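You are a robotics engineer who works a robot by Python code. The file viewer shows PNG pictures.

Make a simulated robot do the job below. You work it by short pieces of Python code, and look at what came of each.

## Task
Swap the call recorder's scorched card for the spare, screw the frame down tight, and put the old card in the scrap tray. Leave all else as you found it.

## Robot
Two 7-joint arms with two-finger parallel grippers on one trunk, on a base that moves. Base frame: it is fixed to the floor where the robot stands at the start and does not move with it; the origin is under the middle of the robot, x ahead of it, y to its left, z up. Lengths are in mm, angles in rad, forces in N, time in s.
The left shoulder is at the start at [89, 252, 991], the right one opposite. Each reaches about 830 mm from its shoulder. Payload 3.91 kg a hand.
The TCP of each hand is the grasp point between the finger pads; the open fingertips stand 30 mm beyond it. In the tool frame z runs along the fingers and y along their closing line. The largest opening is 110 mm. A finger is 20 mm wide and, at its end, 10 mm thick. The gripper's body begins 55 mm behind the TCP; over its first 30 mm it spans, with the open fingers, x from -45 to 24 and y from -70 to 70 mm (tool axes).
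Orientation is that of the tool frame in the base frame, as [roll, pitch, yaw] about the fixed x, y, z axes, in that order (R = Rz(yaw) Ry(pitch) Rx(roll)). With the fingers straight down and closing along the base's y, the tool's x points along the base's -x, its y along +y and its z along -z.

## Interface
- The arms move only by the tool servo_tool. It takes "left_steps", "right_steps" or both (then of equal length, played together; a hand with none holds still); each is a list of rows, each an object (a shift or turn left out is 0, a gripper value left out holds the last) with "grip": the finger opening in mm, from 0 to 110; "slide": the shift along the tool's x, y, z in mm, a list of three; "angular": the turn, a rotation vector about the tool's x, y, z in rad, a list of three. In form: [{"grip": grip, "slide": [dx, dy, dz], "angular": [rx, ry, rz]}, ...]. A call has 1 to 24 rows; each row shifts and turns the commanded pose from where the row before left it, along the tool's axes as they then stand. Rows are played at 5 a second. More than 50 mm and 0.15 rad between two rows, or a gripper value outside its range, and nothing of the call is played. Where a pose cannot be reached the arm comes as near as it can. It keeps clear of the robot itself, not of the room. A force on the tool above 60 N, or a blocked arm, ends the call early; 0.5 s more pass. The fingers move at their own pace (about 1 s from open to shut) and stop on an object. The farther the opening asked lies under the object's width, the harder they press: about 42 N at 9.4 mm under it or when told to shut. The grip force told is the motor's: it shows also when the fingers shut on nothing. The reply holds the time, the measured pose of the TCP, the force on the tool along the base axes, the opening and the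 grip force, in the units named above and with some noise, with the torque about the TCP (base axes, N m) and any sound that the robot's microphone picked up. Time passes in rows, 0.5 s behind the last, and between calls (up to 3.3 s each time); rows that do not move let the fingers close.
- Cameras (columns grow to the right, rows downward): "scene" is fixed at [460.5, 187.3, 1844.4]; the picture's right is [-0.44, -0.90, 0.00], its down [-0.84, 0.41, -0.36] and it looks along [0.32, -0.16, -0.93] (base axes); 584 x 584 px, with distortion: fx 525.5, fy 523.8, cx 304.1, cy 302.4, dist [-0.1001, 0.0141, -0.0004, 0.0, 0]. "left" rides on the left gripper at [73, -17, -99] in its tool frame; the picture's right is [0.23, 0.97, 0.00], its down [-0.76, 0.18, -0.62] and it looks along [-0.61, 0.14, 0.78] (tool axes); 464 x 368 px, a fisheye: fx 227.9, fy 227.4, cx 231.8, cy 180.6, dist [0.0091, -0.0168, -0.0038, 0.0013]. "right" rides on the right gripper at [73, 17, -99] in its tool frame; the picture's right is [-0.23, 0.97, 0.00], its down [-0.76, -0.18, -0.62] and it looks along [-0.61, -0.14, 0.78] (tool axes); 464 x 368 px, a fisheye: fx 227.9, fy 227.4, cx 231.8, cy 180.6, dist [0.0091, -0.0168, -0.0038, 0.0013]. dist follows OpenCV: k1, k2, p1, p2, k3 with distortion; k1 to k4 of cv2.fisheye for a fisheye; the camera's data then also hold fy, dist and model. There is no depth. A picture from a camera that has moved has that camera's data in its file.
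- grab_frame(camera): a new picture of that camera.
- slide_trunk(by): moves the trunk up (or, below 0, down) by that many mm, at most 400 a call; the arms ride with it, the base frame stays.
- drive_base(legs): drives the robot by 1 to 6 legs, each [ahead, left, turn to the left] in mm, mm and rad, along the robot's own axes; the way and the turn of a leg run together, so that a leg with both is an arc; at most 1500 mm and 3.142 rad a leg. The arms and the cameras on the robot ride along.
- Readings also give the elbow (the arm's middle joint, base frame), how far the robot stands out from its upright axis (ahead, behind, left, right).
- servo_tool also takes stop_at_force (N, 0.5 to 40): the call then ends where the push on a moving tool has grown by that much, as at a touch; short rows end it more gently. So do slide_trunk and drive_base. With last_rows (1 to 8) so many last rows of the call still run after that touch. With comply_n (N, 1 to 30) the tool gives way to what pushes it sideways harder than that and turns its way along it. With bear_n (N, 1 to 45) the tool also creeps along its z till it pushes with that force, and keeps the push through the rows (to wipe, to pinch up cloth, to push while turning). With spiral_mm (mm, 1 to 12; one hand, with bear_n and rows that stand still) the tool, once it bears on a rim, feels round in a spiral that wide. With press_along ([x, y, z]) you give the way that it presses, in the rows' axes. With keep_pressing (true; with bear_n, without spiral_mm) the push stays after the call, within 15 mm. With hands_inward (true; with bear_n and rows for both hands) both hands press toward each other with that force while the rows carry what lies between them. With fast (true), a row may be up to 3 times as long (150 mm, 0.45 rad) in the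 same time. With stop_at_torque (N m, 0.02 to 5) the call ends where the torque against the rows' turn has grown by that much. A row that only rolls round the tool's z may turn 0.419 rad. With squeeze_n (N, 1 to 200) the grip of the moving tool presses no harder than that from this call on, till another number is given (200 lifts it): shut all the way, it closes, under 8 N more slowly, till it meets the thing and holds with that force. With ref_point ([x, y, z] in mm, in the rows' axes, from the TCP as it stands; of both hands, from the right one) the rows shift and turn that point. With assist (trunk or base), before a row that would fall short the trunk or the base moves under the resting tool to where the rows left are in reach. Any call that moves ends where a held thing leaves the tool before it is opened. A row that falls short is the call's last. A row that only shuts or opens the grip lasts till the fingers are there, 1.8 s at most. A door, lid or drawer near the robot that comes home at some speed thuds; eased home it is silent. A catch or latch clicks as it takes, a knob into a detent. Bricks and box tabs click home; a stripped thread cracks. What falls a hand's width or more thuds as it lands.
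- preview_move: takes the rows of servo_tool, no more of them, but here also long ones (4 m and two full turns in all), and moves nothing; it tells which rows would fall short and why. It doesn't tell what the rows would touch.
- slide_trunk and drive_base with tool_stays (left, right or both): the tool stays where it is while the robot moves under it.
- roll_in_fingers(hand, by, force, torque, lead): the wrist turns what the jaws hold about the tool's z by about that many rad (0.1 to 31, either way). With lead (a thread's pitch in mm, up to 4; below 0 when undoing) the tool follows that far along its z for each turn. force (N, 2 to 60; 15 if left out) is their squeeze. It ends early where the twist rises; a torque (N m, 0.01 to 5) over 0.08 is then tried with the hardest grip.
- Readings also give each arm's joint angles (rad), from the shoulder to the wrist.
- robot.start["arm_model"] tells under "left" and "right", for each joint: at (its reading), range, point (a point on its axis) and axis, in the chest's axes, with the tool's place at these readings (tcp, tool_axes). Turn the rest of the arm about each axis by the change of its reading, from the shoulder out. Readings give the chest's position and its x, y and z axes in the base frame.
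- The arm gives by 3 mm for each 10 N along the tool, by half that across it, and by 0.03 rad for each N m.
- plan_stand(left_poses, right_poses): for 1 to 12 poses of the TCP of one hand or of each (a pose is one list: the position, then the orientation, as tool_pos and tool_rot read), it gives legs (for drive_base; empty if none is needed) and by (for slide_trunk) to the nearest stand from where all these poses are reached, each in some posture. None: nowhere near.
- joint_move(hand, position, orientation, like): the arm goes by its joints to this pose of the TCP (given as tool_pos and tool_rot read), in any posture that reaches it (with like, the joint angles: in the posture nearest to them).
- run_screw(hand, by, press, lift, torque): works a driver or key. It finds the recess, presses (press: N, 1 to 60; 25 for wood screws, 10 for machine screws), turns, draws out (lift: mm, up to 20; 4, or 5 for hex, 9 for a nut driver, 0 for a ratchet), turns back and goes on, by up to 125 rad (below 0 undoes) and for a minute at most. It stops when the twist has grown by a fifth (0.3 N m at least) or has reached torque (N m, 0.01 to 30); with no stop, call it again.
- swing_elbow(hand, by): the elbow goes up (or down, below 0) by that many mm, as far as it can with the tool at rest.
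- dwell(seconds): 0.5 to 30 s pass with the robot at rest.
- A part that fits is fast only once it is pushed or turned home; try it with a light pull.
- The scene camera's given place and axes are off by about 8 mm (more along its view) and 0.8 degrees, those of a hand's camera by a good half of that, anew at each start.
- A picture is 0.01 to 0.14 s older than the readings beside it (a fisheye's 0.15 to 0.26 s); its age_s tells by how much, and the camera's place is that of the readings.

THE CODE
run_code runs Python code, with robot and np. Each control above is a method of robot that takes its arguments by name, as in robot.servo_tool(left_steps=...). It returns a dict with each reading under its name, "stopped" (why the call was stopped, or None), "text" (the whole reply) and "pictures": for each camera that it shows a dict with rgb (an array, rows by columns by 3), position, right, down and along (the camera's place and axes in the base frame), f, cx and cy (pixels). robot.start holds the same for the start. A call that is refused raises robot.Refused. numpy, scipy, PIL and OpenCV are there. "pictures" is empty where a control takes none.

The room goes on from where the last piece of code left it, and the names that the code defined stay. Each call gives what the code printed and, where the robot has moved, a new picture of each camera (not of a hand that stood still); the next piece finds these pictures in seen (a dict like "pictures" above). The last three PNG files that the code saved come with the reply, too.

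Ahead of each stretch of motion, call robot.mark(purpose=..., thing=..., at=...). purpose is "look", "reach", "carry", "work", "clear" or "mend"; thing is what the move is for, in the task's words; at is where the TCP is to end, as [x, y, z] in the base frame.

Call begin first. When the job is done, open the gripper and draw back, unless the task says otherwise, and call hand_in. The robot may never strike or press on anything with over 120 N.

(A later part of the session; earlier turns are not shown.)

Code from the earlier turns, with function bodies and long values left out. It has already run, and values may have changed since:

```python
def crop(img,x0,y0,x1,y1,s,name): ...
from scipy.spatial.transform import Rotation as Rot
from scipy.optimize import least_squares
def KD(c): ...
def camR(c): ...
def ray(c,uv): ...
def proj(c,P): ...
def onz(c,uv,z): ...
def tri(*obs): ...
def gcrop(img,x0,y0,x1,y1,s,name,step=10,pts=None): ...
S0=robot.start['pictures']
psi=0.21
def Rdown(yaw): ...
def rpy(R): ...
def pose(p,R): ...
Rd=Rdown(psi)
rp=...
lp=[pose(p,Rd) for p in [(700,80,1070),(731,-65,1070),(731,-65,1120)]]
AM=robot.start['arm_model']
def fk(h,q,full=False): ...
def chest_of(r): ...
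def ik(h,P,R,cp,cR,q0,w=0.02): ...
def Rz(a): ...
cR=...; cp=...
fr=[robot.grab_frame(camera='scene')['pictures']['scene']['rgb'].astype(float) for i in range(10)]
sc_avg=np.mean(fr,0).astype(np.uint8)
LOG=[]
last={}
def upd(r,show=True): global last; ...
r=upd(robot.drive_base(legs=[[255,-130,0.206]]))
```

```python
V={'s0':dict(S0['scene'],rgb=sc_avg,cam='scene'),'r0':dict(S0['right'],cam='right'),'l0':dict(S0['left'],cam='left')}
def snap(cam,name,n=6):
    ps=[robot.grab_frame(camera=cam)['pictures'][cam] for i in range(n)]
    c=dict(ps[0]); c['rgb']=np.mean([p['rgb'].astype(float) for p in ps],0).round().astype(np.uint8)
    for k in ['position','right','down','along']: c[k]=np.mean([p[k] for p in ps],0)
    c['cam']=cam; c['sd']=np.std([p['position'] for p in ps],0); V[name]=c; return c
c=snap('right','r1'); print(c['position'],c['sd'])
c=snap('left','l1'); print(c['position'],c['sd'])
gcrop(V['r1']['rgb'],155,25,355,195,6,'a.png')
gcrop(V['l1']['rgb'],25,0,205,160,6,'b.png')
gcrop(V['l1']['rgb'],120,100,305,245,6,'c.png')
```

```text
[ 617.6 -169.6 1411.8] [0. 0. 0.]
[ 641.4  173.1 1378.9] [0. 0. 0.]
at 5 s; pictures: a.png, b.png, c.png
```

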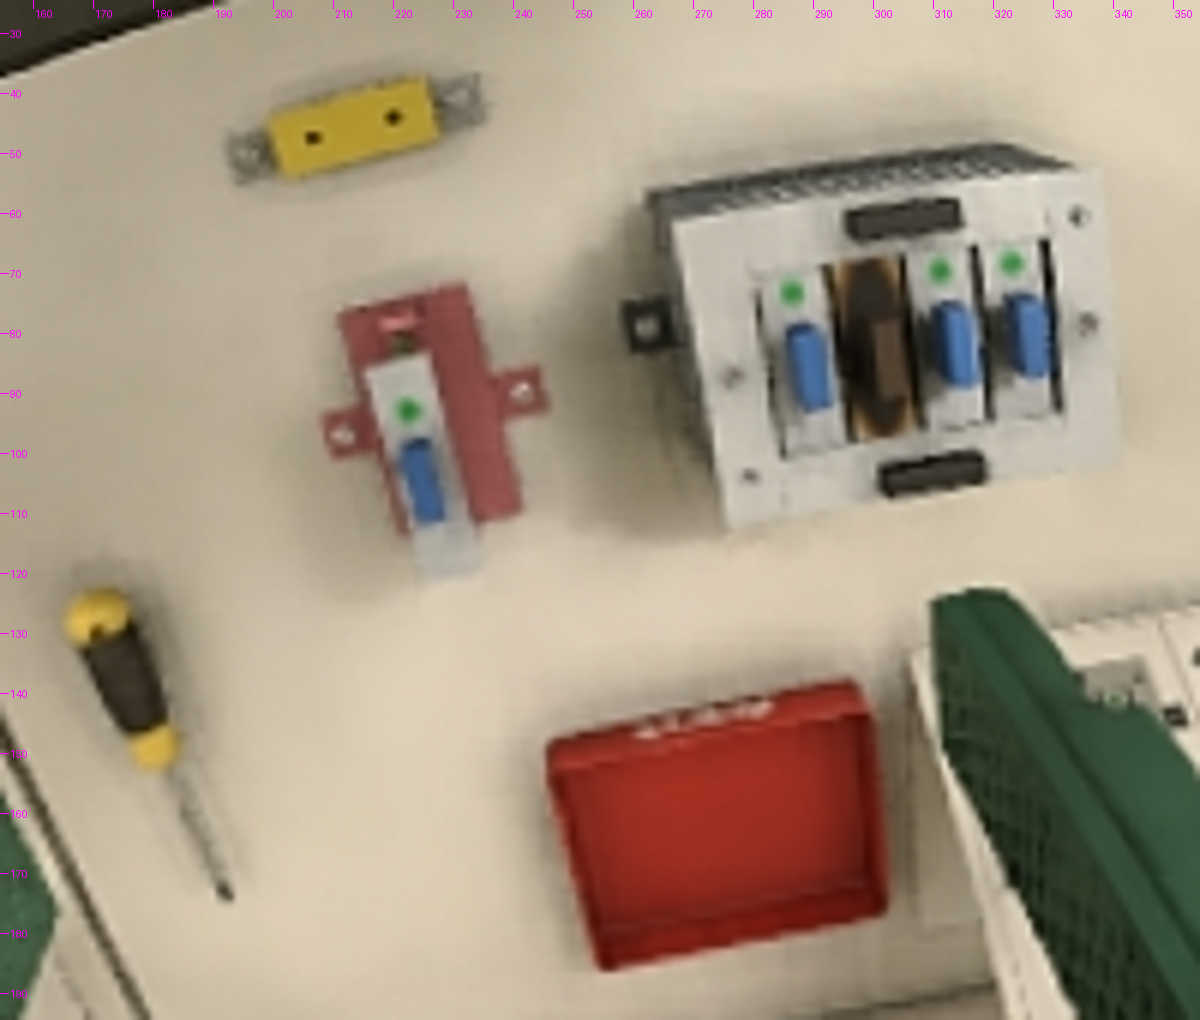

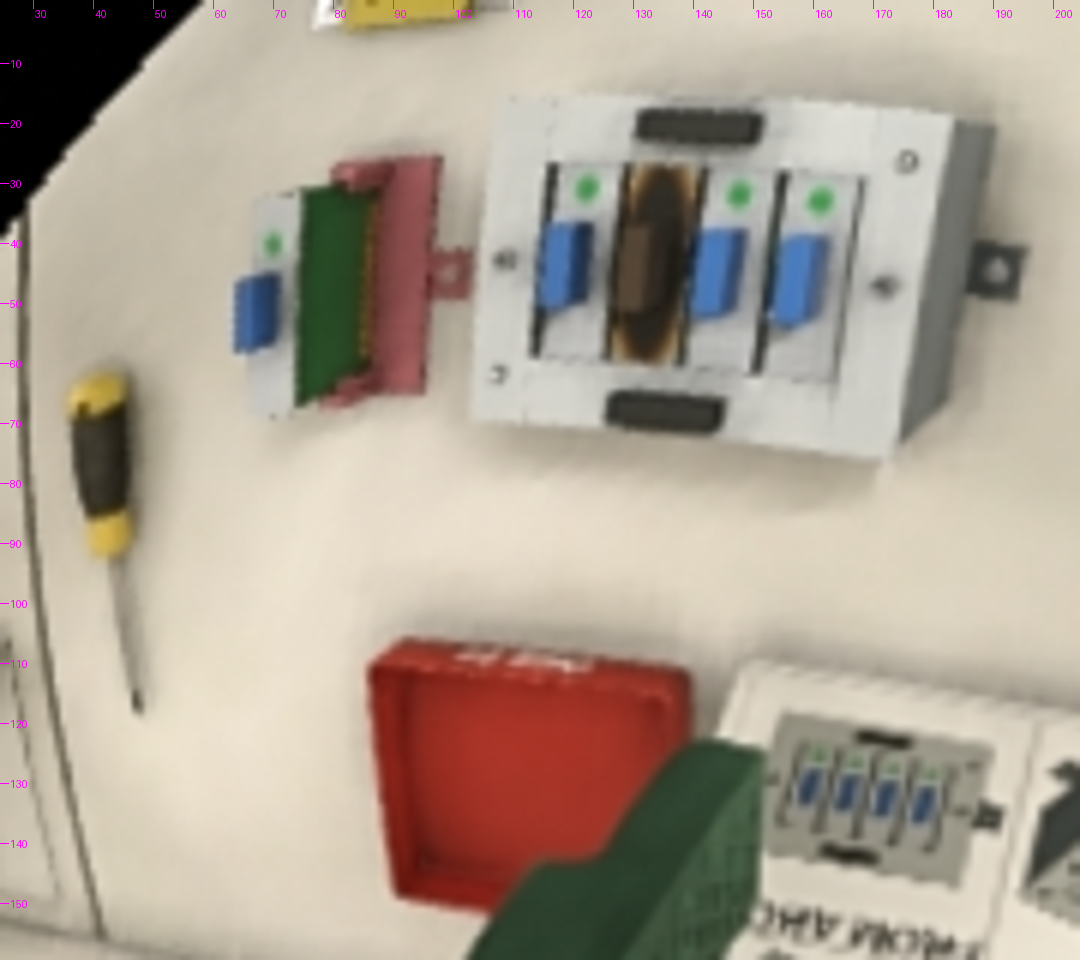

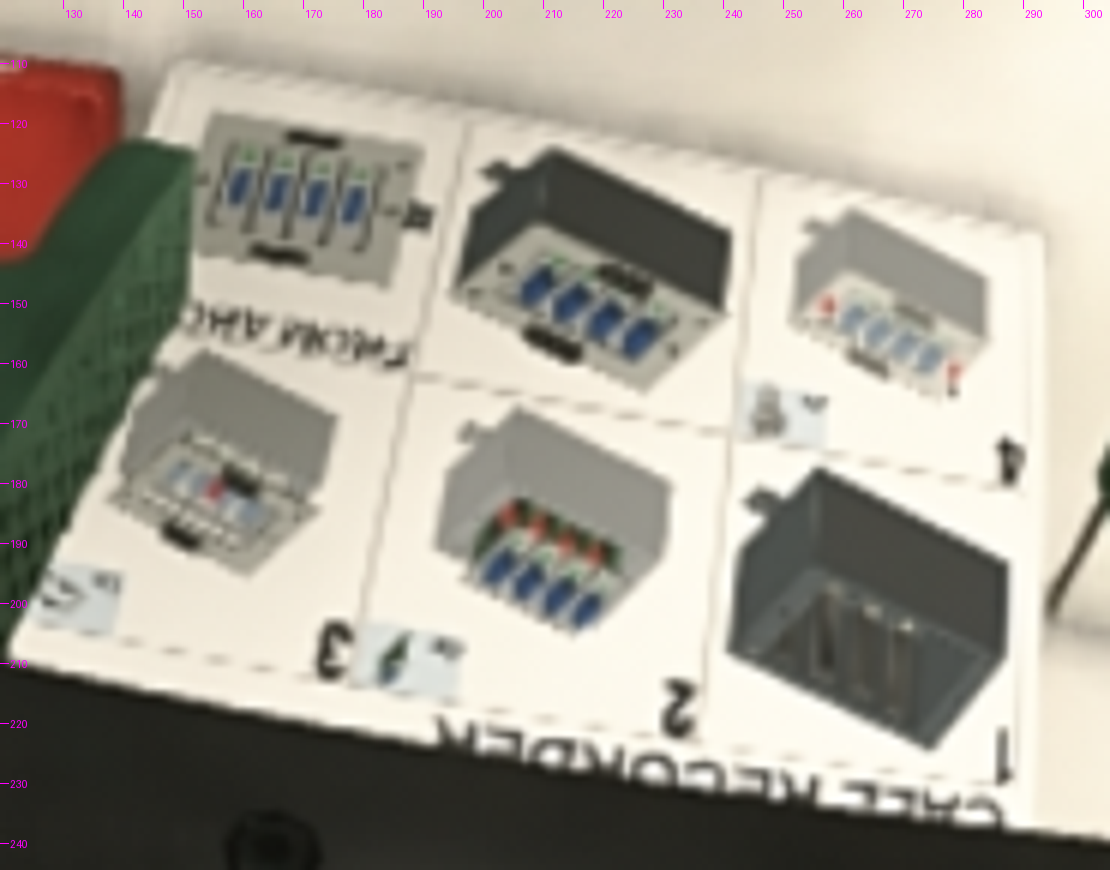

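```python
OBS={
's0':dict(holeL=(432.5,332.8),holeR=(445,322.8),tabL=(422,342.3),tabR=(455,315.3),pinktab=(379.5,291.7),pinkcorner=(402,307.7),boxtabL=(290.6,369.9),led4=(357.5,323.5),led1=(320.25,351.9),led2=(332.9,342.4),ledspare=(410,272.8),screwL=(298.6,349.5),screwR=(360,303.4),pinL=(313.9,368),pinR=(344.75,286.4),tip=(382.8,163.3),drvhole=(440,211.7)),
'r0':dict(holeL=(237,175),holeR=(224,179.6),tabL=(248.3,168.5),tabR=(213,182),pinktab=(265,206.3),pinkcorner=(254,194.5),led4=(308.6,208.3),boxtabR=(284,195.3),pinktabR=(238.7,215.7)),
'l0':dict(holeL=(49,120),holeR=(40,121.6),tabL=(58,117.5),pinkcorner=(63,147.5),boxtabL=(158.6,158.6),led4=(82.2,174.4),ledspare=(41.3,177.2),screwL=(135,188.3),screwR=(75.3,186)),
'r1':dict(holeL=(220,44.2),holeR=(206.7,47.5),tabL=(231.3,40.8),tabR=(195.7,50.5),pinktab=(241.5,89.7),pinktabR=(211.7,97.2),pinkcorner=(232.2,71.5),ledspare=(222.5,93),led4=(286.5,73.2),led2=(311.2,69.5),led1=(323,68.3),screwR=(276.8,87.3),screwL=(335.7,78.3),pinR=(279.5,103.8),pinL=(334,60.7),boxtabR=(262.3,78.8),tip=(192.8,174.7),drvhole=(170.7,129.8)),
'l1':dict(ledspare=(70,40.2),led4=(122.3,30.8),led2=(147.5,32),led1=(161.2,33),screwR=(108.7,42.8),screwL=(172,47.2),pinL=(175.7,26.3),pinR=(107.7,61.8),boxtabL=(190.8,44.5),pinktab=(99.5,44.8),pinkcorner=(98,25.3),tip=(47.7,118.7),drvhole=(38.5,67.8)),
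}
CAL={k:np.zeros(6) for k in['scene','left','right']}
def adj(c,e=None,e2=None):
    if e is None: e=CAL[c['cam']]
    R=camR(c); p=np.array(c['position'],float)+R@e[:3]; R=R@Rot.from_rotvec(e[3:]).as_matrix()
    if e2 is not None:
        p=p+e2[:3]; R=Rot.from_rotvec(e2[3:]).as_matrix()@R
    return dict(c,position=p,right=R[:,0],down=R[:,1],along=R[:,2])
def projN(c,P):
    R=np.array([c['right'],c['down'],c['along']]).T; q=(np.atleast_2d(P)-c['position'])@R; D=c['dist']
    if c['model']=='fisheye':
        r=np.hypot(q[:,0],q[:,1]); t=np.arctan2(r,q[:,2]); td=t*(1+D[0]*t**2+D[1]*t**4+D[2]*t**6+D[3]*t**8)
        return np.c_[c['cx']+c['f']*td*q[:,0]/r,c['cy']+c['fy']*td*q[:,1]/r]
    x=q[:,0]/q[:,2];y=q[:,1]/q[:,2];r2=x*x+y*y;k=1+D[0]*r2+D[1]*r2*r2
    xd=x*k+2*D[2]*x*y+D[3]*(r2+2*x*x); yd=y*k+D[2]*(r2+2*y*y)+2*D[3]*x*y
    return np.c_[c['cx']+c['f']*xd,c['cy']+c['fy']*yd]
PT={};VE={}
EXTRA=[]   # functions (PT, CAL, cams)->residual list
def bundle(show=True,sp=0.4,sr=0.002):
    global PT,VE
    names=[n for n in sorted({n for o in OBS.values() for n in o}) if sum(n in o for o in OBS.values())>=2]
    views=list(OBS); cams=['scene','left','right']
    P0=[PT[n] if n in PT else tri(*[(adj(V[v]),OBS[v][n]) for v in views if n in OBS[v]])[0] for n in names]
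    x0=np.r_[np.concatenate([CAL[k] for k in cams]),np.zeros(6*len(views)),np.ravel(P0)]
    idx={v:[names.index(n) for n in OBS[v] if n in names] for v in views}; uv={v:np.array([OBS[v][n] for n in OBS[v] if n in names]).reshape(-1,2) for v in views}
    def f(x,rep=False):
        cal={k:x[6*i:6*i+6] for i,k in enumerate(cams)}; ve=x[18:18+6*len(views)].reshape(-1,6); P=x[18+6*len(views):].reshape(-1,3)
        res=[cal['scene']/[5,5,8,.009,.009,.009],cal['left']/[3,3,4,.006,.006,.006],cal['right']/[3,3,4,.006,.006,.006]]; cs={}
        for i,v in enumerate(views):
            s=0.01 if V[v]['cam']=='scene' else 1
            res.append(ve[i]/(np.array([sp]*3+[sr]*3)*s))
            cs[v]=adj(V[v],cal[V[v]['cam']],ve[i])
            if len(idx[v]):
                e=projN(cs[v],P[idx[v]])-uv[v]; res.append(e.ravel()/0.35)
                if rep: print(v,'rms %.2f'%np.sqrt((e**2).mean()),'worst',names[idx[v][np.abs(e).max(1).argmax()]],np.abs(e).max().round(2),'ve',ve[i][:3],ve[i][3:]*1000)
        for g in EXTRA: res.append(np.ravel(g(dict(zip(names,P)),cal,cs)))
        return np.concatenate(res)
    s=least_squares(f,x0,loss='soft_l1',f_scale=2,x_scale='jac')
    x=s.x
    for i,k in enumerate(cams): CAL[k]=x[6*i:6*i+6].copy()
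    VE=dict(zip(views,x[18:18+6*len(views)].reshape(-1,6))); PT=dict(zip(names,x[18+6*len(views):].reshape(-1,3)))
    if show:
        f(x,True); sd=np.sqrt(np.diag(np.linalg.inv(s.jac.T@s.jac)))
        for i,k in enumerate(cams): print(k,CAL[k][:3],CAL[k][3:]*1000,'sd',sd[6*i:6*i+3],sd[6*i+3:6*i+6]*1000)
        for n,d in zip(names,sd[18+6*len(views):].reshape(-1,3)): print(n,PT[n],'sd',d)
def cam(v): return adj(V[v],None,VE.get(v))
EXTRA=[lambda P,cal,cs:[(P['led1'][2]-P['led4'][2])/.3,(P['led2'][2]-P['led4'][2])/.3,(P['screwL'][2]-P['screwR'][2])/.5,(P['holeL'][2]-P['holeR'][2])/.3,(P['tabL'][2]-P['tabR'][2])/.5,(P['boxtabL'][2]-P['boxtabR'][2])/.5,(P['tabL'][2]-P['boxtabL'][2])/2]]
bundle()
```

```text
s0 rms 0.13 worst pinkcorner 0.34 ve [ 0. -0. -0.] [ 0. -0.  0.]
r0 rms 0.22 worst tabL 0.41 ve [-0.05 -0.01 -0.04] [-0.83  0.92  0.57]
l0 rms 0.13 worst pinkcorner 0.25 ve [ 0.04  0.06 -0.04] [ 0.79 -0.27  1.32]
r1 rms 0.15 worst pinR 0.42 ve [0.03 0.04 0.07] [ 0.76 -0.37 -0.91]
l1 rms 0.12 worst tip 0.25 ve [-0.04 -0.07  0.02] [-1.14  0.53 -1.02]
scene [ 0.97 -4.37 14.45] [ 8.83 -7.91 -6.94] sd [3.53 3.41 4.14] [3.79 4.11 3.54]
left [ 0.36 -1.2   0.07] [ 4.79  0.92 -2.37] sd [2.27 2.35 3.03] [4.19 3.98 3.35]
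right [ 1.02  0.13 -4.02] [ 3.17 -3.69  0.87] sd [2.58 2.4  3.14] [3.88 4.67 3.32]
boxtabL [716.05  97.94 794.75] sd [3.08 2.83 3.85]
boxtabR [756.97 -90.69 794.82] sd [3.46 3.28 3.87]
drvhole [ 893.02 -356.33  817.75] sd [4.31 4.64 5.51]
holeL [ 657.82 -200.02  798.9 ] sd [3.28 3.35 3.72]
holeR [ 665.   -234.91  798.91] sd [3.35 3.47 3.72]
led1 [700.22  41.96 892.06] sd [2.86 2.73 3.44]
led2 [706.44  12.42 892.07] sd [2.89 2.77 3.44]
led4 [719.33 -46.32 892.06] sd [2.96 2.87 3.43]
ledspare [ 771.96 -195.11  878.39] sd [3.27 3.33 3.74]
pinL [676.99  66.62 895.83] sd [2.84 2.67 3.84]
pinR [796.55 -59.21 894.56] sd [3.14 3.02 3.87]
pinkcorner [ 735.58 -171.08  793.68] sd [3.36 3.4  3.92]
pinktab [ 788.75 -147.27  793.03] sd [3.42 3.43 4.15]
pinktabR [ 808.39 -229.29  793.26] sd [3.8  3.75 4.65]
screwL [721.01  76.51 897.  ] sd [2.85 2.68 3.42]
screwR [752.39 -68.62 896.98] sd [3.04 2.97 3.42]
tabL [ 650.21 -170.94  793.5 ] sd [3.24 3.29 3.73]
tabR [ 671.05 -265.14  793.4 ] sd [3.43 3.62 3.75]
tip [1077.11 -315.1   795.52] sd [5.32 4.85 5.99]
at 5 s; pictures: none, as the robot has not moved
```

```python
def cur(h): return np.array(last[h+'_tool_pos'],float),Rot.from_euler('xyz',last[h+'_tool_rot']).as_matrix()
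CMD={}
def start_of(h):
    return CMD[h] if h in CMD else cur(h)
def dense(P0,R0,wps,blend):
    Ps=[np.array(P0,float)]+[np.array(w[0],float) for w in wps]; Rs=[R0]+[w[1] for w in wps]
    def lerp(a,b,t): return (a[0]+(b[0]-a[0])*t, a[1]@Rot.from_rotvec(Rot.from_matrix(a[1].T@b[1]).as_rotvec()*t).as_matrix())
    N=list(zip(Ps,Rs)); out=[N[0]]; 
    for i in range(1,len(N)):
        a=out[-1]
        if i<len(N)-1 and blend>0:
            l1=np.linalg.norm(Ps[i]-Ps[i-1]); l2=np.linalg.norm(Ps[i+1]-Ps[i])
            b=lerp(N[i],N[i-1],min(.45,blend/max(l1,1e-6))); c=lerp(N[i],N[i+1],min(.45,blend/max(l2,1e-6)))
            out+=[lerp(a,b,t) for t in np.linspace(0,1,21)[1:]]
            out+=[lerp(lerp(b,N[i],t),lerp(N[i],c,t),t) for t in np.linspace(0,1,21)[1:]]
        else: out+=[lerp(a,N[i],t) for t in np.linspace(0,1,21)[1:]]
    return out,lerp
def plan(h,wps,v=42,w=0.125,blend=40,n=None,start=None):
    P0,R0=start if start is not None else start_of(h)
    D,lerp=dense(P0,R0,wps,blend)
    ds=[max(np.linalg.norm(b[0]-a[0])/v,Rot.from_matrix(a[1].T@b[1]).magnitude()/w,1e-9) for a,b in zip(D,D[1:])]
    s=np.r_[0,np.cumsum(ds)]
    def prof(n):
        k=np.arange(n); p=np.minimum(1,np.minimum(k+1,n-k)/2.5); return p
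    if n is None:
        n=1
        while prof(n).sum()<s[-1]-1e-6: n+=1
    p=prof(n); t=np.cumsum(p)/p.sum()*s[-1]; poses=[(P0,R0)]
    for x in t:
        j=min(np.searchsorted(s,x,'right')-1,len(ds)-1); poses.append(lerp(D[j],D[j+1],min(1,(x-s[j])/ds[j])))
    return poses
def torows(poses,grip=None,g0=None):
    rows=[]
    for a,b in zip(poses,poses[1:]):
        rows.append({'slide':[float(x) for x in a[1].T@(b[0]-a[0])],'angular':[float(x) for x in Rot.from_matrix(a[1].T@b[1]).as_rotvec()]})
    if grip is not None: rows[min(g0 or 0,len(rows)-1)]['grip']=float(grip)
    return rows
def go(L=None,R=None,gl=None,gr=None,v=42,w=0.125,blend=40,preview=False,show=True,g0=0,hold=0,**kw):
    T={h:x for h,x in(('left',L),('right',R)) if x is not None}
    n=max(len(plan(h,x,v,w,blend))-1 for h,x in T.items())
    rows={h:torows(plan(h,x,v,w,blend,n),gl if h=='left' else gr,g0)+[{'slide':[0,0,0]}]*hold for h,x in T.items()}; n+=hold
    if preview:
        k=int(np.ceil(n/24))
        if k>1: rows={h:torows(plan(h,x,v,w,blend,24)) for h,x in T.items()}
        print(n,'rows;',robot.preview_move(**{h+'_steps':x for h,x in rows.items()})['text']); return
    k=int(np.ceil(n/24)); m=int(np.ceil(n/k))
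    for i in range(0,n,m):
        r=upd(robot.servo_tool(**{h+'_steps':x[i:i+m] for h,x in rows.items()},**kw),False)
        if r['stopped']: break
    for h,x in T.items():
        CMD.pop(h,None)
        if show:
            P,Rr=cur(h); print(h,'n',n,'pos',P,'err',P-x[-1][0],'rot err mrad',Rot.from_matrix(Rr@x[-1][1].T).as_rotvec()*1000,'F',last[h+'_wrist_force'],'T',last[h+'_torque'],'grip',last[h+'_grip_width'],last[h+'_finger_force'],'q',last[h+'_joint angles'])
    if show:
        print('stopped:',r['stopped'],'| t',r['time_s'],'| extra:',[l for l in r['text'].split('\n') if l.split(':')[0] not in robot.start])
    return r
dvec=PT['tip']-PT['drvhole']; dyaw=np.arctan2(dvec[1],dvec[0]); du=np.array([np.cos(dyaw),np.sin(dyaw),0]); print(dyaw)
Pg=PT['drvhole']+du*80; Pg[2]=900; print(Pg)
go(R=[(Pg,Rdown(dyaw))],gr=56,preview=True)
```

```text
0.22033739272145714
[ 971.09 -338.85  900.  ]
15 rows; every row is in reach
at 5 s; pictures: scene
```

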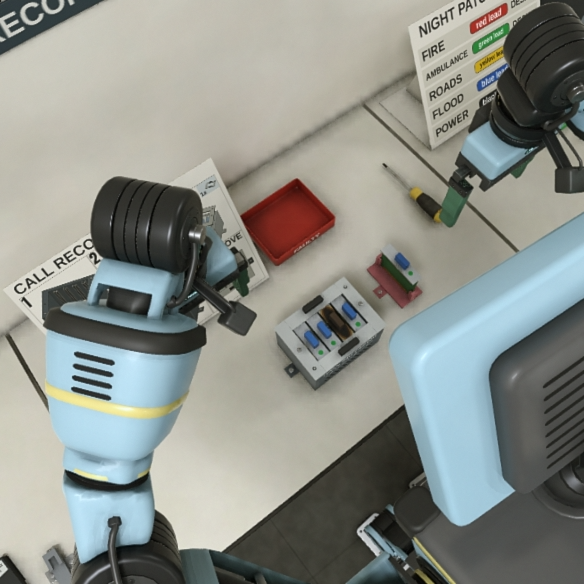

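```python
robot.mark(purpose='reach',thing='screwdriver',at=[971,-339,822])
go(R=[(Pg,Rdown(dyaw))],gr=56)
c=snap('right','r2')
gcrop(c['rgb'],120,0,340,250,4.5,'a.png')
```

```text
right n 15 pos [ 969.7 -341.   901.9] err [-1.39 -2.15  1.9 ] rot err mrad [-1.01  1.82 -4.74] F [-0.5, -0.9, 1.0] T [0.02, 0.03, 0.01] grip 56.0 0.1 q [1.963, 0.654, -1.712, 0.937, -1.499, 1.415, -2.873]
stopped: None | t 8.5 | extra: ["right joints allow a turn about the tool's z of: [5.934, 0.0]"]
at 8 s; pictures: scene, right, a.png
```

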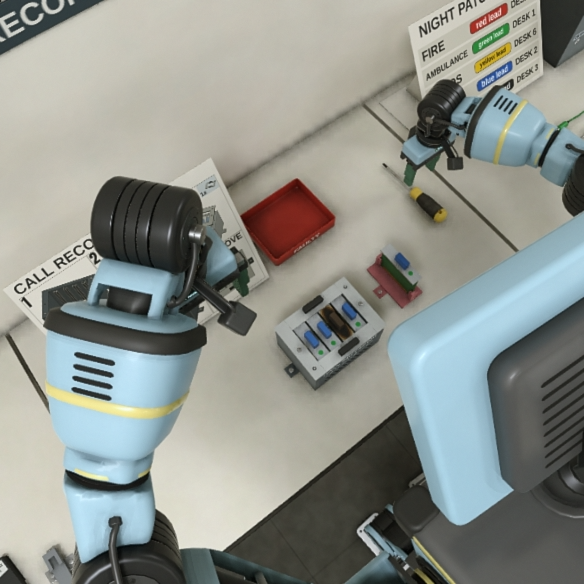

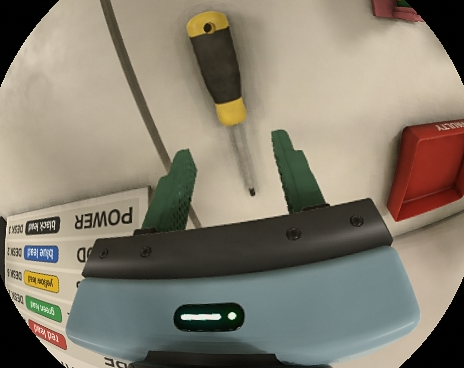

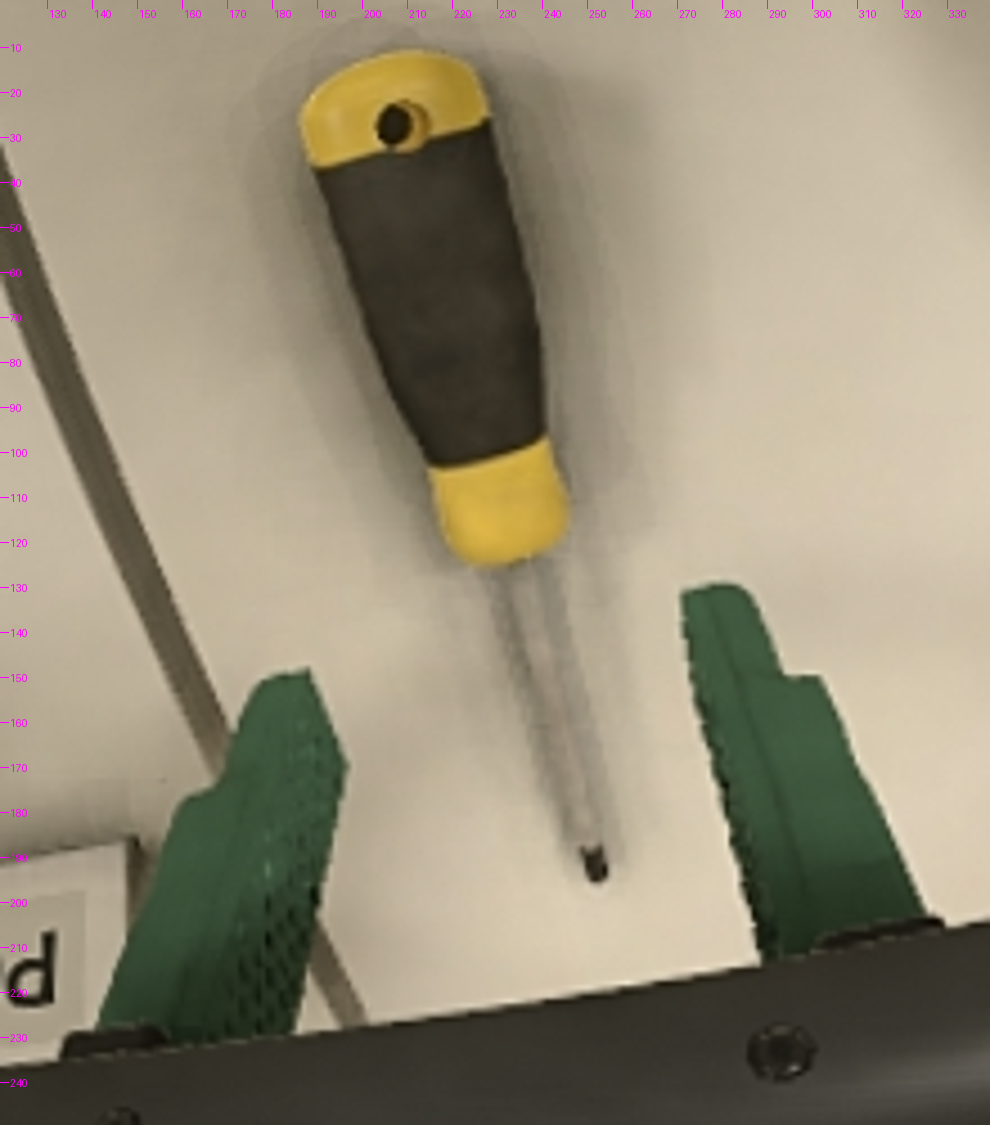

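```python
MOUNT={}
for h in ['left','right']:
    a=[]
    for r,c in [(robot.start,S0[h]),(last,V['r2'] if h=='right' else V['l1'])]:
        P=np.array(r[h+'_tool_pos']);R=Rot.from_euler('xyz',r[h+'_tool_rot']).as_matrix()
        print(h,R.T@(c['position']-P),(R.T@camR(c)).T.ravel().round(4)*100)
g=robot.grab_frame(camera='right'); print(g.keys(), g['text'])
gcrop(V['r1']['rgb'],125,110,345,190,5,'a.png')
gcrop(V['l1']['rgb'],125,110,345,190,5,'b.png')
```

```text
left [ 73.39 -15.29 -97.71] [ 23.01  97.32   0.14 -76.06  18.07 -62.36 -60.71  14.25  78.17]
left [ 71.55 -17.42 -98.09] [ 22.91  97.34  -0.18 -76.19  17.82 -62.27 -60.58  14.4   78.25]
right [ 73.19  17.2  -98.97] [-22.77  97.37  -0.05 -76.11 -17.83 -62.36 -60.73 -14.16  78.17]
right [ 73.02  17.53 -98.46] [-22.85  97.35  -0.05 -76.11 -17.9  -62.34 -60.7  -14.21  78.19]
dict_keys(['stopped', 'text', 'taken', 'pictures']) taken
at 8 s; pictures: a.png, b.png
```

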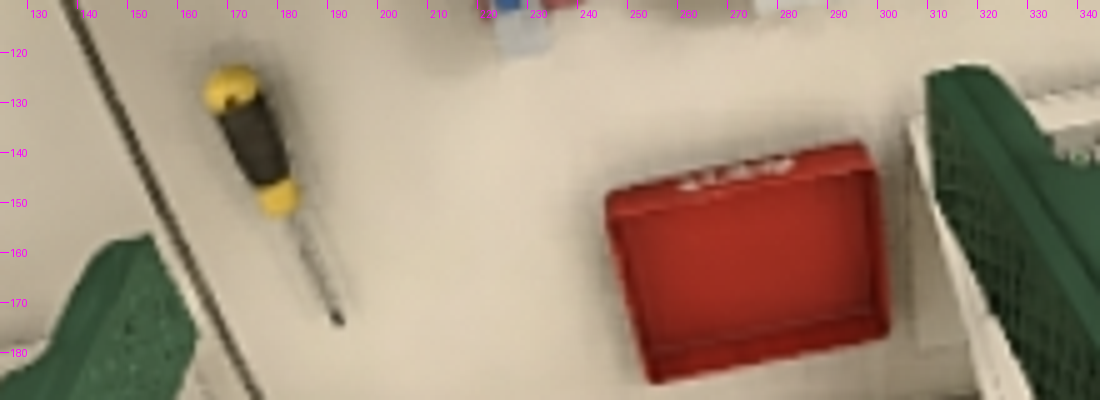

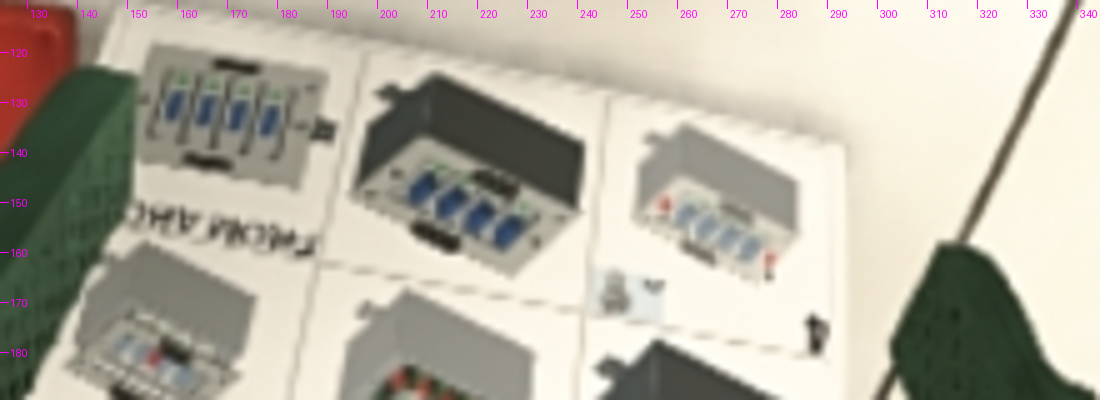

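```python
def mount(h):
    s=1 if h=='right' else -1
    p=np.array([73.03,17.06*s,-99.]); al=np.array([-0.6072,-0.1419*s,0.7818]); al/=np.linalg.norm(al)
    ri=np.array([-17.06*s,73.03,0]); ri/=np.linalg.norm(ri); dn=np.cross(al,ri)
    return p,np.array([ri,dn,al]).T
def toolpose(c,h=None):
    p,M=mount(h or c['cam']); R=camR(c)@M.T; return np.array(c['position'])-R@p,R
def cur(h):
    c=robot.grab_frame(camera=h)['pictures'][h]; return toolpose(c,h)
def toolcam(h,e=None):
    p,M=mount(h); return adj(dict(S0[h],cam=h,position=p,right=M[:,0],down=M[:,1],along=M[:,2]),e)
FING=[('right',110,1,1,(309.7,124.7)),('right',110,-1,1,(154.7,156.1)),('right',110,-1,-1,(164.3,176.5)),('right',56,1,1,(270.8,131.3)),('right',56,-1,1,(188.4,147.7)),('right',56,-1,-1,(197,169.5)),
      ('left',110,-1,1,(152.1,124.7)),('left',110,1,1,(311.9,158.3)),('left',110,1,-1,(302.7,179.5))]
XP=np.array([9.,30,0])
def bundle(show=True,sp=0.3,sr=0.001,pts=True):
    global PT,VE,XP
    names=[n for n in sorted({n for o in OBS.values() for n in o}) if sum(n in o for o in OBS.values())>=2]
    views=list(OBS); cams=['scene','left','right']
    P0=[PT[n] if n in PT else tri(*[(adj(V[v]),OBS[v][n]) for v in views if n in OBS[v]])[0] for n in names]
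    x0=np.r_[np.concatenate([CAL[k] for k in cams]),XP,np.ravel([VE.get(v,np.zeros(6)) for v in views]),np.ravel(P0)]; o=21+6*len(views)
    idx={v:[names.index(n) for n in OBS[v] if n in names] for v in views}; uv={v:np.array([OBS[v][n] for n in OBS[v] if n in names]).reshape(-1,2) for v in views}
    def f(x,rep=False):
        cal={k:x[6*i:6*i+6] for i,k in enumerate(cams)}; xp=x[18:21]; ve=x[21:o].reshape(-1,6); P=x[o:].reshape(-1,3)
        res=[cal['scene']/[5,5,8,.009,.009,.009],cal['left']/[3,3,4,.006,.006,.006],cal['right']/[3,3,4,.006,.006,.006],(xp-[9,30,0])/[2,1,.7]]; cs={}
        tc={h:toolcam(h,cal[h]) for h in['left','right']}
        e=np.array([projN(tc[h],[sx*xp[0],sy*(w/2+xp[2]),xp[1]])[0]-p for h,w,sy,sx,p in FING]); res.append(e.ravel()/0.6)
        if rep: print('fingers',xp,e.ravel())
        for i,v in enumerate(views):
            s=0.01 if V[v]['cam']=='scene' else 1
            res.append(ve[i]/(np.array([sp]*3+[sr]*3)*s))
            cs[v]=adj(V[v],cal[V[v]['cam']],ve[i])
            if len(idx[v]):
                e=projN(cs[v],P[idx[v]])-uv[v]; res.append(e.ravel()/0.35)
                if rep: print(v,'rms %.2f'%np.sqrt((e**2).mean()),'worst',names[idx[v][np.abs(e).max(1).argmax()]],np.abs(e).max().round(2),'ve',ve[i][:3],ve[i][3:]*1000)
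        for g in EXTRA: res.append(np.ravel(g(dict(zip(names,P)),cal,cs)))
        return np.concatenate(res)
    s=least_squares(f,x0,loss='soft_l1',f_scale=2,x_scale='jac',max_nfev=25)
    x=s.x
    for i,k in enumerate(cams): CAL[k]=x[6*i:6*i+6].copy()
    XP=x[18:21].copy(); VE=dict(zip(views,x[21:o].reshape(-1,6))); PT=dict(zip(names,x[o:].reshape(-1,3)))
    if show:
        f(x,True); sd=np.sqrt(np.diag(np.linalg.inv(s.jac.T@s.jac)))
        for i,k in enumerate(cams): print(k,CAL[k][:3],CAL[k][3:]*1000,'sd',sd[6*i:6*i+3],sd[6*i+3:6*i+6]*1000)
        for n,d in zip(names,sd[o:].reshape(-1,3)):
            if pts is True or n in pts: print(n,PT[n],'sd',d)
OBS['r2']=dict(drvhole=(208.8,27.5),tip=(252.4,195.3))
bundle()
print(cur('right')[0],rpy(cur('right')[1]))
c=cam('r2')
def px(X,Y,x0,y0,s): return (x0+X/s-.5,y0+Y/s-.5)
for n,a,b in [('cap',(313,170),(491,120)),('mid',(363,330),(528,275)),('neck',(429,467),(548,437)),('collar',(445,535),(570,505))]:
    za=PT['tip'][2]+10
    A=onz(c,px(*a,120,0,4.5),za);B=onz(c,px(*b,120,0,4.5),za); print(n,(A+B)/2,np.linalg.norm(A-B))
print('butt',onz(c,px(385,54,120,0,4.5),za),'front',onz(c,px(512,563,120,0,4.5),za+4))
```

```text
fingers [ 9.36 29.97  0.04] [ 0.44 -0.47 -0.39  0.23 -0.03 -0.13 -0.42 -0.16  0.32  0.38  0.27  0.09 -0.14  0.18  0.5   0.1  -0.67 -0.54]
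s0 rms 0.15 worst tip 0.35 ve [ 0. -0. -0.] [-0. -0.  0.]
r0 rms 0.22 worst tabL 0.45 ve [-0.   -0.13 -0.  ] [-0.86  0.03 -0.34]
l0 rms 0.15 worst holeR 0.24 ve [0.15 0.09 0.  ] [ 0.48 -0.73  0.94]
r1 rms 0.17 worst pinR 0.48 ve [0.02 0.08 0.06] [ 0.65 -0.12 -0.09]
l1 rms 0.16 worst drvhole 0.48 ve [-0.15 -0.03  0.03] [-0.54  0.65 -0.85]
r2 rms 0.12 worst tip 0.22 ve [-0.02  0.01 -0.08] [0.   0.25 0.1 ]
scene [ 2.67 -2.18 12.74] [11.11 -6.42 -6.61] sd [3.24 2.97 2.85] [2.86 3.2  2.21]
left [-0.14 -2.55 -2.19] [ 5.47 -1.85 -4.16] sd [0.46 0.75 1.46] [2.48 1.99 1.69]
right [ 1.32 -1.56 -6.81] [ 0.67 -8.41 -0.39] sd [0.39 0.69 1.59] [1.98 1.94 1.94]
boxtabL [714.16  95.15 796.54] sd [1.22 0.83 2.3 ]
boxtabR [755.25 -93.36 796.62] sd [1.5  1.06 2.33]
drvhole [ 888.2  -356.05  826.15] sd [0.9  0.54 2.41]
holeL [ 655.73 -202.46  801.49] sd [1.09 0.96 2.14]
holeR [ 662.91 -237.36  801.5 ] sd [1.1  1.01 2.14]
led1 [698.28  39.38 893.96] sd [1.02 0.75 1.93]
led2 [704.49   9.86 893.98] sd [1.02 0.76 1.93]
led4 [717.32 -48.75 893.98] sd [1.02 0.71 1.91]
ledspare [ 769.75 -197.45  881.07] sd [1.15 0.97 2.27]
pinL [675.16  64.01 897.21] sd [1.04 0.76 2.51]
pinR [794.45 -61.7  896.81] sd [1.24 0.83 2.57]
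pinkcorner [ 733.58 -173.73  796.12] sd [1.16 0.97 2.31]
pinktab [ 786.78 -149.98  795.45] sd [1.27 0.98 2.58]
pinktabR [ 806.29 -231.97  796.03] sd [1.93 1.27 3.26]
screwL [719.07  73.94 898.64] sd [1.04 0.68 1.91]
screwR [750.47 -71.18 898.71] sd [1.06 0.78 1.91]
tabL [ 648.23 -173.49  795.78] sd [1.09 0.97 2.16]
tabR [ 669.09 -267.69  795.69] sd [1.16 1.09 2.19]
tip [1075.25 -318.05  799.11] sd [1.72 0.66 2.37]
[ 969.59 -340.57  901.35] [-3.14 -0.   -2.93]
cap [ 891.4  -358.09  809.11] 33.20162032841342
mid [ 922.45 -351.41  809.11] 32.631072915365095
neck [ 953.16 -344.1   809.11] 24.282812263988824
collar [ 967.94 -340.65  809.11] 26.240020490268993
butt [ 873.81 -360.19  809.11] front [ 975.91 -339.77  813.11]
at 8 s; pictures: none, as the robot has not moved
```

```python
A=onz(c,px(402,145,120,0,4.5),810); 
butt=np.array([873.8,-360.0,810.]); tipP=PT['tip'].copy()
dvec=tipP-butt; dyaw=np.arctan2(dvec[1],dvec[0]); du=np.array([np.cos(dyaw),np.sin(dyaw),0]); print(dyaw,A)
Pg=butt+du*91; Pg[2]=826; print(Pg)
go(R=[(Pg+[0,0,12],Rdown(dyaw))],v=25)
c=snap('right','r3'); gcrop(c['rgb'],120,0,340,250,4.5,'a.png')
```

```text
0.20530481520405863 [ 891.68 -357.79  810.  ]
[ 962.89 -341.45  826.  ]
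right n 5 pos [ 964.04 -340.81  838.14] err [1.16 0.63 0.14] rot err mrad [-1.03 -0.55 10.73] F [0.3, -0.6, 0.1] T [0.0, 0.01, 0.02] grip 56.0 0.0 q [1.866, 0.628, -1.749, 0.895, -1.496, 1.297, -2.885]
stopped: None | t 9.8 | extra: ["right joints allow a turn about the tool's z of: [5.934, 0.0]"]
at 10 s; pictures: scene, right, a.png
```

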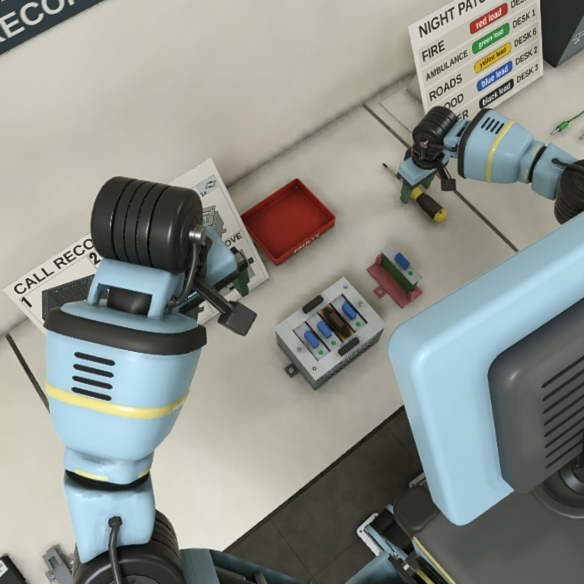

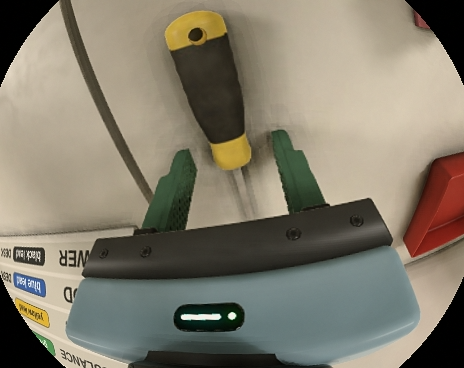

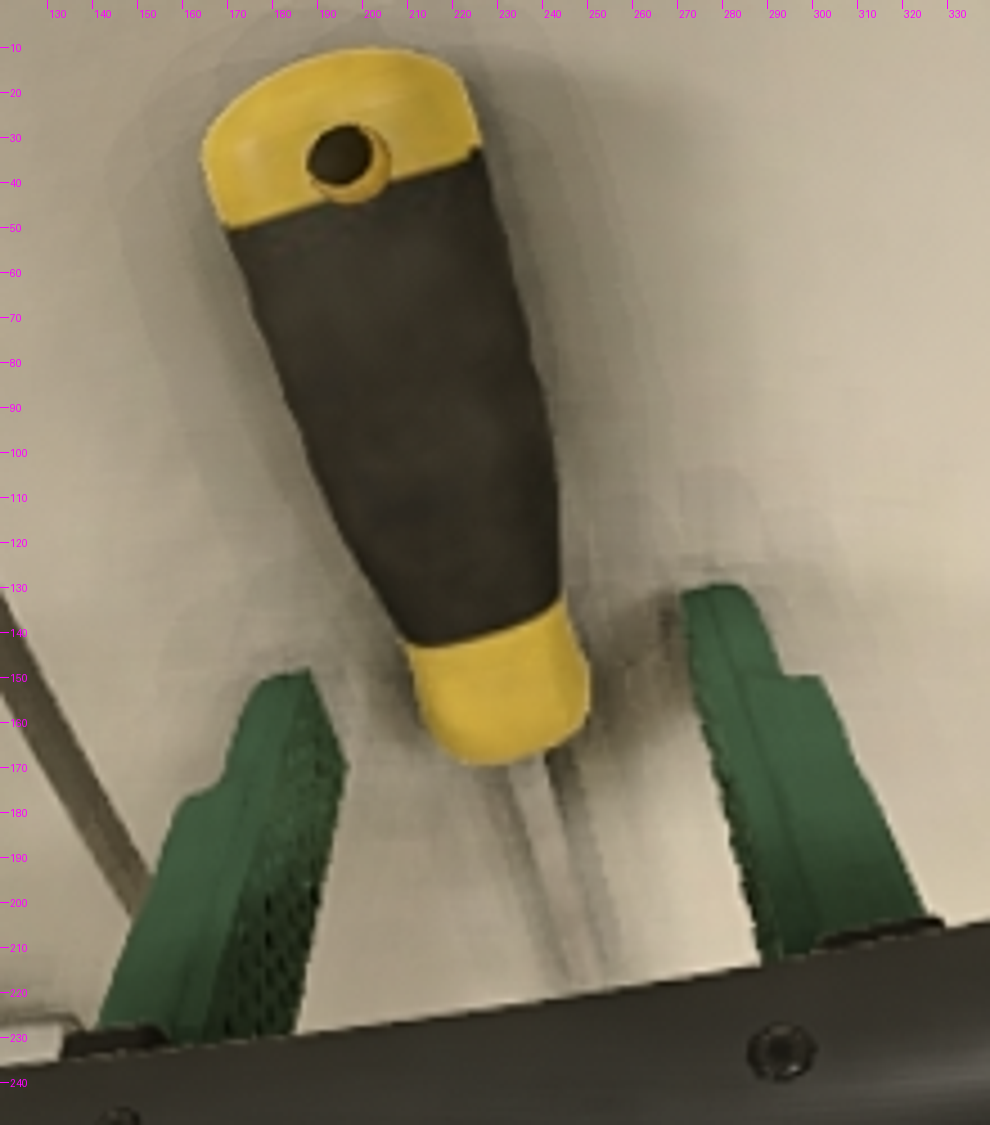

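```python
OBS['r3']=dict(drvhole=px(349,163,120,0,4.5))
OBS['r2']['neckc']=px(490,460,120,0,4.5); OBS['r3']['neckc']=px(487,636,120,0,4.5)
bundle(pts=['drvhole','tip','pinkcorner','tabL','neckc'])
def fit_axis(c,pairs,x0,y0,s,rad=None):
    out=[]
    for a,b in pairs:
        o,d1=ray(c,px(*a,x0,y0,s)); o,d2=ray(c,px(*b,x0,y0,s)); m=d1+d2; m/=np.linalg.norm(m); out.append((o,m,np.arccos(d1@d2)/2))
    return out
for v,prs in [('r2',[((313,170),(491,120)),((429,467),(548,437))]),('r3',[((225,230),(484,150)),((408,643),(563,598))])]:
    for o,m,a in fit_axis(cam(v),prs,120,0,4.5):
        for z in(805,810): t=(z-o[2])/m[2]; print(v,o+m*t,2*t*np.sin(a))
```

```text
fingers [ 9.35 30.    0.02] [ 0.46 -0.53 -0.39  0.25 -0.05 -0.1  -0.42 -0.19  0.35  0.38  0.28  0.1  -0.16  0.26  0.47  0.07 -0.66 -0.58]
s0 rms 0.15 worst tip 0.37 ve [ 0. -0. -0.] [-0. -0.  0.]
r0 rms 0.22 worst tabL 0.45 ve [ 0.01 -0.14  0.01] [-0.9  -0.06 -0.36]
l0 rms 0.15 worst holeR 0.23 ve [0.14 0.09 0.  ] [ 0.47 -0.7   0.91]
r1 rms 0.17 worst pinR 0.47 ve [0.03 0.07 0.06] [ 0.6  -0.24 -0.11]
l1 rms 0.16 worst drvhole 0.46 ve [-0.16 -0.02  0.03] [-0.49  0.67 -0.85]
r2 rms 0.16 worst tip 0.27 ve [-0.36  0.1  -0.09] [0.2  0.94 0.15]
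r3 rms 0.12 worst drvhole 0.21 ve [ 0.31 -0.09  0.  ] [-0.13 -0.37 -0.04]
scene [ 2.65 -2.35 12.9 ] [10.47 -6.25 -6.15] sd [3.23 2.97 2.84] [2.85 3.18 2.2 ]
left [-0.16 -2.46 -2.11] [ 6.26 -1.71 -3.42] sd [0.46 0.75 1.46] [2.45 1.95 1.65]
right [ 1.27 -1.32 -6.64] [ 2.33 -8.26 -0.07] sd [0.36 0.68 1.58] [1.83 1.75 1.89]
drvhole [ 887.48 -355.99  825.68] sd [0.85 0.45 2.39]
neckc [ 951.97 -343.27  816.35] sd [1.45 0.37 3.  ]
pinkcorner [ 732.97 -173.62  795.84] sd [1.13 0.91 2.3 ]
tabL [ 647.64 -173.33  795.58] sd [1.06 0.91 2.16]
tip [1074.41 -317.93  798.95] sd [1.69 0.58 2.36]
r2 [ 890.89 -358.21  805.  ] 33.60420880299134
r2 [ 890.85 -357.71  810.  ] 32.76321438779043
r2 [ 953.92 -344.    805.  ] 24.60030973925983
r2 [ 952.3  -343.85  810.  ] 23.98465105125976
r3 [ 891.19 -358.74  805.  ] 34.05731991973316
r3 [ 890.93 -358.    810.  ] 32.809542465262325
r3 [ 955.4 -343.8  805. ] 24.071007773462032
r3 [ 952.79 -343.6   810.  ] 23.18910453278115
at 10 s; pictures: none, as the robot has not moved
```

```python
P,R=cur('right')
Pg=np.array([963.0,-342.0,826.5])
r=go(R=[(Pg,R)],v=8,stop_at_force=5)
r=upd(robot.servo_tool(right_steps=[{'grip':0}]))
PICK=cur('right'); print(PICK[0],rpy(PICK[1]))
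c=snap('right','r4'); gcrop(c['rgb'],120,0,340,250,4.5,'a.png')
```

```text
right n 3 pos [ 964.76 -341.28  828.38] err [1.76 0.72 1.88] rot err mrad [0.75 0.85 0.73] F [0.1, 0.0, 0.4] T [0.01, -0.03, 0.04] grip 56.0 0.0 q [1.852, 0.627, -1.749, 0.887, -1.499, 1.283, -2.89]
stopped: stopped in row 3 (right hand): the force on the tool changed by as much as was asked; the commanded pose now lies on the row's line, as far along as the tool got | t 11.2 | extra: ["right joints allow a turn about the tool's z of: [5.934, 0.0]", "stopped in row 3 (right hand): the force on the tool changed by as much as was asked; the commanded pose now lies on the row's line, as far along as the tool got"]
time_s: 11.9
left_tool_pos: [708.0, 204.7, 1280.6]
left_tool_rot: [-3.141, -0.001, -2.936]
left_wrist_force: [0.6, -0.1, -0.2]
left_mean force: [-0.29, -0.03, 0.15]
left_torque: [-0.01, -0.01, 0.01]
left_grip_width: 110.2
left_finger_force: 0.1
left_joint angles: [2.621, 0.562, -1.55, 1.332, -1.114, 2.018, -2.26]
left_elbow: [479.1, 356.2, 1325.4]
right_tool_pos: [963.4, -341.7, 831.0]
right_tool_rot: [3.141, 0.0, -2.933]
right_wrist_force: [0.0, 0.0, 0.8]
right_mean force: [-0.07, 0.16, 0.33]
right_torque: [0.01, -0.05, 0.01]
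right_grip_width: 26.4
right_finger_force: 42.1
right_joint angles: [1.852, 0.627, -1.749, 0.888, -1.499, 1.283, -2.88]
right_elbow: [685.3, -445.4, 1107.2]
right joints allow a turn about the tool's z of: [5.934, 0.0]
trunk travel left (down, up): [-417.0, 97.0]
robot x, y, heading: [263.8, -105.2, 0.206]
stands out: [680.0, 284.0, 473.0, 490.0]
chest position: [306.7, -94.1, 1163.0]
chest axes: [[0.8872, 0.1849, -0.4228], [-0.204, 0.979, 0.0], [0.4139, 0.0862, 0.9062]]
[ 963.38 -341.37  828.83] [ 3.14 -0.   -2.93]
at 12 s; pictures: scene, right, a.png
```

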